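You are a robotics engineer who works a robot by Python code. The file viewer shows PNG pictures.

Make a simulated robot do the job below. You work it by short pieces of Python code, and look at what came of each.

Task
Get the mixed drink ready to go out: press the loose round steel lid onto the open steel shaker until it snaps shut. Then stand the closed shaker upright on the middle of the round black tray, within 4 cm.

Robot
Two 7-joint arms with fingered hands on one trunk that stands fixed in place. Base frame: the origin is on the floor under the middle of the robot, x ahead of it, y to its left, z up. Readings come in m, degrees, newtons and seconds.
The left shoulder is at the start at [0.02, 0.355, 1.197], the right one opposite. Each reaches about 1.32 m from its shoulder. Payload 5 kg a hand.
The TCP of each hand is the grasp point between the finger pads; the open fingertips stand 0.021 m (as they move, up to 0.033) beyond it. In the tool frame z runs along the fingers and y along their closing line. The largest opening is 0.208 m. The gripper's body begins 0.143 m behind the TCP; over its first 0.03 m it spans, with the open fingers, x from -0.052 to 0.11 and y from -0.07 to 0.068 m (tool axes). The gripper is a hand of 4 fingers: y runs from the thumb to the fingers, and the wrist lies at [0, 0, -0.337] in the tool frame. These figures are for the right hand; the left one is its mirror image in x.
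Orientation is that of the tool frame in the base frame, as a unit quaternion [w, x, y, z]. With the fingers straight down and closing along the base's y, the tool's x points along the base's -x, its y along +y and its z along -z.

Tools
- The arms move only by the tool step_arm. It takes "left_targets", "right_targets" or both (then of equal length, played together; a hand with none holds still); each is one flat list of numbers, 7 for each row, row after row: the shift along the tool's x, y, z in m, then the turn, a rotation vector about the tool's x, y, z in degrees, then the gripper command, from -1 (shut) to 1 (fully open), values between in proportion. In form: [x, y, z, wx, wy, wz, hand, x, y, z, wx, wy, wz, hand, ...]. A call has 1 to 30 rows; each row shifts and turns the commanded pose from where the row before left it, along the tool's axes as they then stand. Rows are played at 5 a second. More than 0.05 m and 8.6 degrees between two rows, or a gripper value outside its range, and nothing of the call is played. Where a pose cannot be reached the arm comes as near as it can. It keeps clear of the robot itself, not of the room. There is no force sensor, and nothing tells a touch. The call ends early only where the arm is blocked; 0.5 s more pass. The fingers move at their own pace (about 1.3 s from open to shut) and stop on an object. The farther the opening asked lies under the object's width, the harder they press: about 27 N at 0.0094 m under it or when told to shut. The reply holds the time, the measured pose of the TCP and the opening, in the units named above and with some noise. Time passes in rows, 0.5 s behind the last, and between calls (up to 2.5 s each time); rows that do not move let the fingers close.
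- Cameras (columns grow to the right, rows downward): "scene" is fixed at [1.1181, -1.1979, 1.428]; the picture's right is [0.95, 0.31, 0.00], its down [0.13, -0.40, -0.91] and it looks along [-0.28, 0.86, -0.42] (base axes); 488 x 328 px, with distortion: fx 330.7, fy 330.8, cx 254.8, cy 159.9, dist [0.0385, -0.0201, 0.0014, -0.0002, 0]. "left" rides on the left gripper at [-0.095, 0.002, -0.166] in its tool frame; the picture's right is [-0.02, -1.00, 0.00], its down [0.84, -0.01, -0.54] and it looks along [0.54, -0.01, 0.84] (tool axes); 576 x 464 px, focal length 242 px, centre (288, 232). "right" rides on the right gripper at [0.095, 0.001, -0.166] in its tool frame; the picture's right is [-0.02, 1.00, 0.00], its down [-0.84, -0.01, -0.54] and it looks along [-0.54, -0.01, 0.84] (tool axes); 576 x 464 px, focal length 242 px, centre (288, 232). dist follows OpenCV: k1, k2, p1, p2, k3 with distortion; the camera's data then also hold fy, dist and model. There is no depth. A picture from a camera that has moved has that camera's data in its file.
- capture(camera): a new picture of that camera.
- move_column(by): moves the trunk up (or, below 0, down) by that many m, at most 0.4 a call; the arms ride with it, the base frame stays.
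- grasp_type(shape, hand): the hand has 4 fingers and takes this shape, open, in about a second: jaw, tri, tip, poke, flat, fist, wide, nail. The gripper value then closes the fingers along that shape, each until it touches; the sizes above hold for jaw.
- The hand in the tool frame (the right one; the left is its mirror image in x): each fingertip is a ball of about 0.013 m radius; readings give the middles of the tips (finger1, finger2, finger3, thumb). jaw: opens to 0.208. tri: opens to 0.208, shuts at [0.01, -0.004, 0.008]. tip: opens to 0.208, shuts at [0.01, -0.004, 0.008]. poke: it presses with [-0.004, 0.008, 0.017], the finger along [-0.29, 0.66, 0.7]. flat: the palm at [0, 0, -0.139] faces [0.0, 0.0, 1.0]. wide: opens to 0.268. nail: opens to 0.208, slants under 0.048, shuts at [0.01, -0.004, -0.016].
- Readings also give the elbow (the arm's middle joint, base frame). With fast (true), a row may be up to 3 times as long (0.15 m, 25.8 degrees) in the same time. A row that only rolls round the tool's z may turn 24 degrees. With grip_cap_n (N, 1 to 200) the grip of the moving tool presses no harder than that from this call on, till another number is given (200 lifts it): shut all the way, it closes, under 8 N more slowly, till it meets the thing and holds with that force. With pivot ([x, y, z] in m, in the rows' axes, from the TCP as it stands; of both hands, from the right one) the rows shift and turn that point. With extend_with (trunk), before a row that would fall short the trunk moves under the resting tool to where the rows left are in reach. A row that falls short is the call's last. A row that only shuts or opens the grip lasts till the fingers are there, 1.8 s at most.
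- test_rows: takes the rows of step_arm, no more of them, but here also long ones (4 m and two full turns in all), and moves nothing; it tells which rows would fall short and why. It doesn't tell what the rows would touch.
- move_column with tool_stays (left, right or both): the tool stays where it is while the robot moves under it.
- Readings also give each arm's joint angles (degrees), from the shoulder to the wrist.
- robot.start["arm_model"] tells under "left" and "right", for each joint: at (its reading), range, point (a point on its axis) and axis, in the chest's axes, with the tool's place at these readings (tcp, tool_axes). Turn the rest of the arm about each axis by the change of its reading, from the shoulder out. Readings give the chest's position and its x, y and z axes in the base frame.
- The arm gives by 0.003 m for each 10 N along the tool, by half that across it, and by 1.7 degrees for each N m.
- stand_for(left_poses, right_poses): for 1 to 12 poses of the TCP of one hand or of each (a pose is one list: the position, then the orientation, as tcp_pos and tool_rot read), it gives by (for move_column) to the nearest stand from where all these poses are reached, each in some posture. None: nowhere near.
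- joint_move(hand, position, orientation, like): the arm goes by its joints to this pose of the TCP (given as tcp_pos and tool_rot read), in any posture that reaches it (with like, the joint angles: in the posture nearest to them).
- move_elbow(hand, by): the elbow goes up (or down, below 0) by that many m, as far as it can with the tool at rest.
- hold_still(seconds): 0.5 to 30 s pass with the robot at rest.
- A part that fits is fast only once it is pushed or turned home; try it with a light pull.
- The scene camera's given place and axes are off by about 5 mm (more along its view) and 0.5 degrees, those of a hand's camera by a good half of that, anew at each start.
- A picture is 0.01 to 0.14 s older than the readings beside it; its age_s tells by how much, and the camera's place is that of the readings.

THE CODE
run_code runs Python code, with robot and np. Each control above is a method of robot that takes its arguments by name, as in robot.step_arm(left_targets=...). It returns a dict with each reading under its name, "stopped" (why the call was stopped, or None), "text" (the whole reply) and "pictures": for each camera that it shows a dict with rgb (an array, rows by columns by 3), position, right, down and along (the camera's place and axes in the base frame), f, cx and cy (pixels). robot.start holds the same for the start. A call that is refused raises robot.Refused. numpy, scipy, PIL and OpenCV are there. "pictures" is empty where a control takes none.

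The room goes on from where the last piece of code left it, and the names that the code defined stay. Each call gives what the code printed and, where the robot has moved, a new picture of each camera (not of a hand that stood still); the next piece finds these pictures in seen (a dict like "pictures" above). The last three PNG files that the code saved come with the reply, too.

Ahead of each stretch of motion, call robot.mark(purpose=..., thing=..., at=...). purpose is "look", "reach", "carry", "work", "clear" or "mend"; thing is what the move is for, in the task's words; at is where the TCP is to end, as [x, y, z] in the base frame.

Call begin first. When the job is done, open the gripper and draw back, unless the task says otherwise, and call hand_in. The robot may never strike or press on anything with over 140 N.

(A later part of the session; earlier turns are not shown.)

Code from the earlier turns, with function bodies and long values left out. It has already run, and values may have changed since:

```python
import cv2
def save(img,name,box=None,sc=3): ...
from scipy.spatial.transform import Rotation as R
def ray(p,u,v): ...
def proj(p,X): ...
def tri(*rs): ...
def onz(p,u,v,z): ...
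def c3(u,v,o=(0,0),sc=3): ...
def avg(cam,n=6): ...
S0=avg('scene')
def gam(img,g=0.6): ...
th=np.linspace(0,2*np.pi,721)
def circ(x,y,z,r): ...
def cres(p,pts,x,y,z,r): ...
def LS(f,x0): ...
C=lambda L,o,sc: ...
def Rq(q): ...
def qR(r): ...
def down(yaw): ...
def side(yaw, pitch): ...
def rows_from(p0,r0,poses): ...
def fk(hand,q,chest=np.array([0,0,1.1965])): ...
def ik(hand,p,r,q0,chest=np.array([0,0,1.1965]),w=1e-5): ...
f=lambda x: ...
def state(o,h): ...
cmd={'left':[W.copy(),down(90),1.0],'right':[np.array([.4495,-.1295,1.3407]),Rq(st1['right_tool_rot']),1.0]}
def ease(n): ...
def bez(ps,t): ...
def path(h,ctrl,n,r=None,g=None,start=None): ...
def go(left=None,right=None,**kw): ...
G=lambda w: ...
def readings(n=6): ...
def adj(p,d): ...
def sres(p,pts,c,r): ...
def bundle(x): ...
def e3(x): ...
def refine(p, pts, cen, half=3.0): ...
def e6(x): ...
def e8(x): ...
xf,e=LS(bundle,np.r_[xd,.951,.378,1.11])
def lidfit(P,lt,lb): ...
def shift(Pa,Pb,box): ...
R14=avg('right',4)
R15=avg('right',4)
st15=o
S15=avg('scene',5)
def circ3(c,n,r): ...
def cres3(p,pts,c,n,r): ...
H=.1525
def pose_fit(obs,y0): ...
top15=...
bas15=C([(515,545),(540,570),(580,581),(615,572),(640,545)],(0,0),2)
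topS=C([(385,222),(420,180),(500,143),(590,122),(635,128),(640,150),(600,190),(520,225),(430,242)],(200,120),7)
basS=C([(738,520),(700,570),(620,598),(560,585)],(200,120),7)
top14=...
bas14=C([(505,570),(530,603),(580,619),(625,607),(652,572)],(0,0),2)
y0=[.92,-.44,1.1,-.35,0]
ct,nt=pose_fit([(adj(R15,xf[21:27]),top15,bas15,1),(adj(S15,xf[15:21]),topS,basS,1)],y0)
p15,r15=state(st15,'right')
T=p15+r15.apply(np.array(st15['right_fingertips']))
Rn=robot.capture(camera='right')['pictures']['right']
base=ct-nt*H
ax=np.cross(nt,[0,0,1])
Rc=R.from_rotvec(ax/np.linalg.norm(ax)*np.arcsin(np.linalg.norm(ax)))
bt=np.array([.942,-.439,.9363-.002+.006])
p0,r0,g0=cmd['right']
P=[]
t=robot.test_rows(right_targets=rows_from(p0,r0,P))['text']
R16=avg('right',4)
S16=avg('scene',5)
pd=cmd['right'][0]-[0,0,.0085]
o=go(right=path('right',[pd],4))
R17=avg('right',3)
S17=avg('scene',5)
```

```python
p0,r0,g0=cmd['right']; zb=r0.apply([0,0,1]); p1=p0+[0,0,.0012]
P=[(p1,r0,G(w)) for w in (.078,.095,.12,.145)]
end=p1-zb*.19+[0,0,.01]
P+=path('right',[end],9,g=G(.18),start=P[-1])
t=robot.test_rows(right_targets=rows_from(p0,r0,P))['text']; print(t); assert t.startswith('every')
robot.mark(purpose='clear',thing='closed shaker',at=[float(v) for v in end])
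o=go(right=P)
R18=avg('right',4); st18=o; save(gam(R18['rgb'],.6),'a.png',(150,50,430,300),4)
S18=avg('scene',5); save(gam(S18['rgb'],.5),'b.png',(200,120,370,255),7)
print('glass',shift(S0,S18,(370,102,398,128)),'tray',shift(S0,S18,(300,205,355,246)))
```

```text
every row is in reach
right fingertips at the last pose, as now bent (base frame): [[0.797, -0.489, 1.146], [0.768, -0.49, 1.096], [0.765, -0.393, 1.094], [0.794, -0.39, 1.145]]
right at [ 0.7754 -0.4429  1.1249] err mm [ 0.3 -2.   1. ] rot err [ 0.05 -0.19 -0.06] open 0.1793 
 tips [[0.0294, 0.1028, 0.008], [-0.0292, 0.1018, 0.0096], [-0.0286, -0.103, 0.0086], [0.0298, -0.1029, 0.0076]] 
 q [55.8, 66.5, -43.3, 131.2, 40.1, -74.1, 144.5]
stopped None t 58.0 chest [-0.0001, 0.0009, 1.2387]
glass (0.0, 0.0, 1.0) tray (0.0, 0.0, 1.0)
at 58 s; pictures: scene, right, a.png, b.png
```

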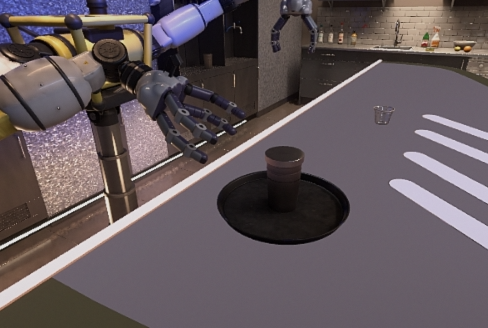

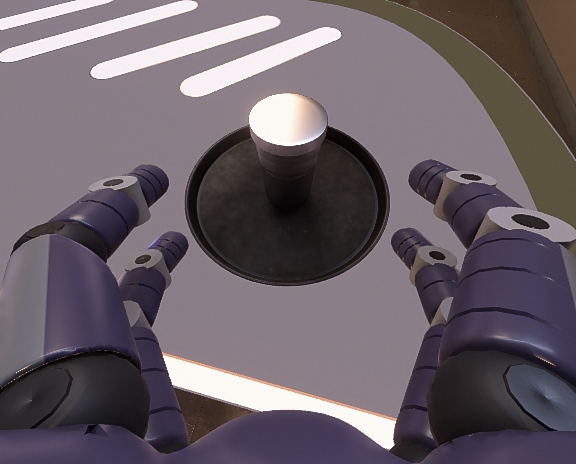

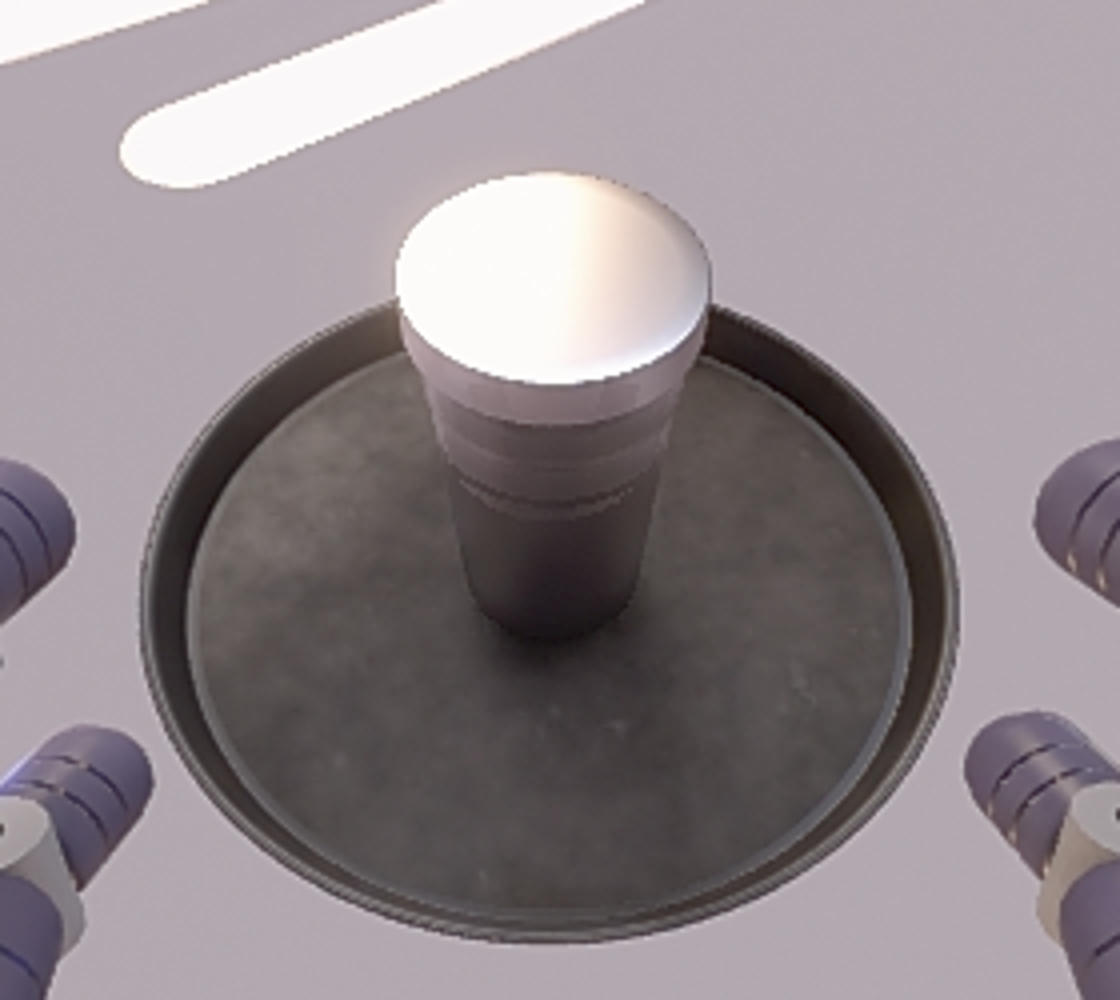

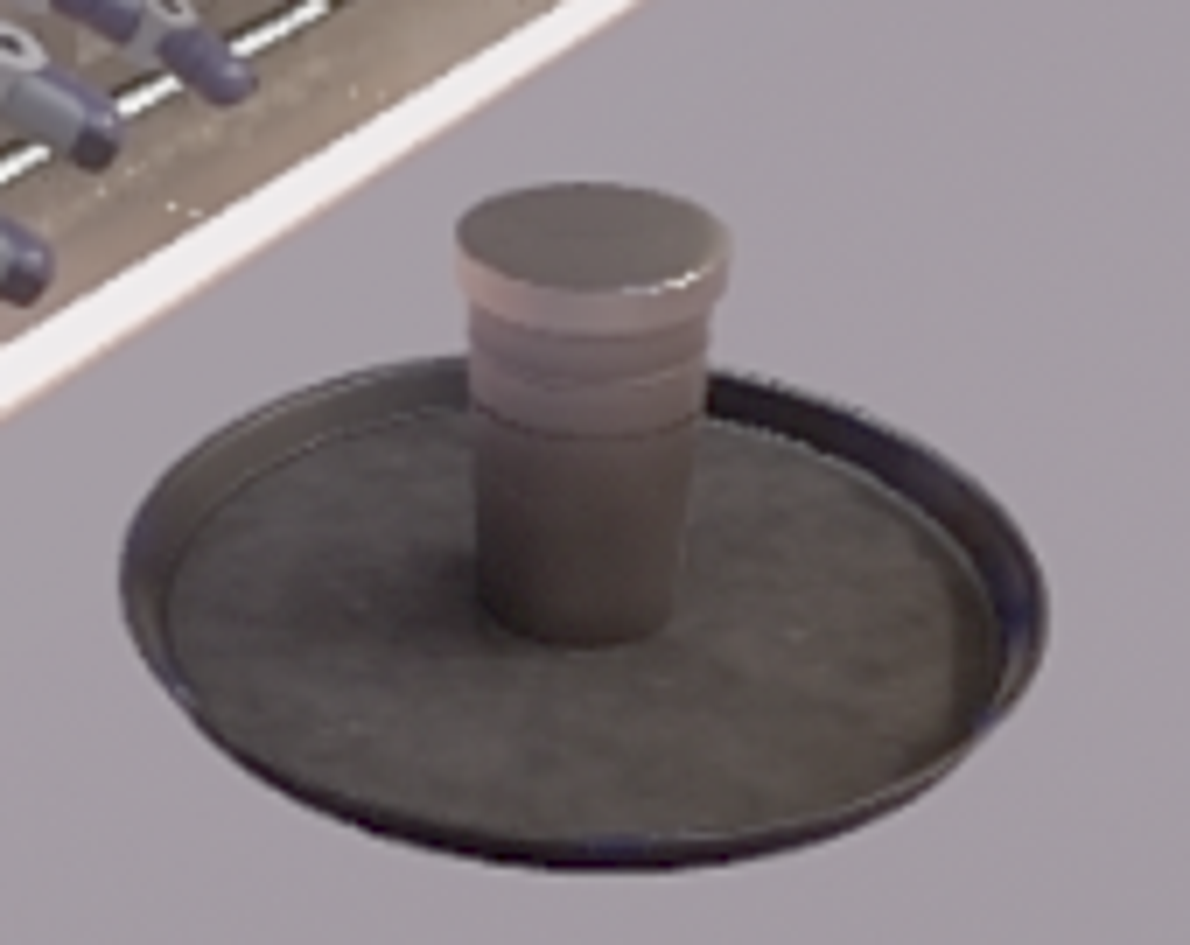

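```python
oo=(150,50); A=adj(R18,xf[21:27])
top=C([(395,275),(420,220),(480,183),(550,171),(630,187),(690,228),(712,280),(690,335),(620,375),(550,384),(470,367),(415,325)],oo,4)
bas=C([(470,595),(500,627),(550,642),(605,627),(635,595)],oo,4)
c_,n_=pose_fit([(A,top,bas,1)],[.942,-.438,1.088,0,0])
rim=C([(139,610),(170,480),(260,372),(380,302),(730,307),(850,385),(930,490),(960,615),(915,770),(770,895),(550,944),(330,895),(185,765)],oo,4)
ty,e=LS(lambda y:cres(A,rim,y[0],y[1],y[2],xf[13]),xf[10:13]); print('tray',ty,e,'distance mm',1000*np.linalg.norm((c_-n_*H)[:2]-ty[:2]))
```

```text
top [ 0.9415 -0.4374  1.087 ] base [ 0.9391 -0.4354  0.9345] tilt x,y deg [ 0.9 -0.8] rms 0.33
tray [ 0.9422 -0.4347  0.9498] 0.5492226285463419 distance mm 3.1941426953641754
at 58 s; pictures: none, as the robot has not moved
```

Request:
hand_in()

```text
Handed in.
```

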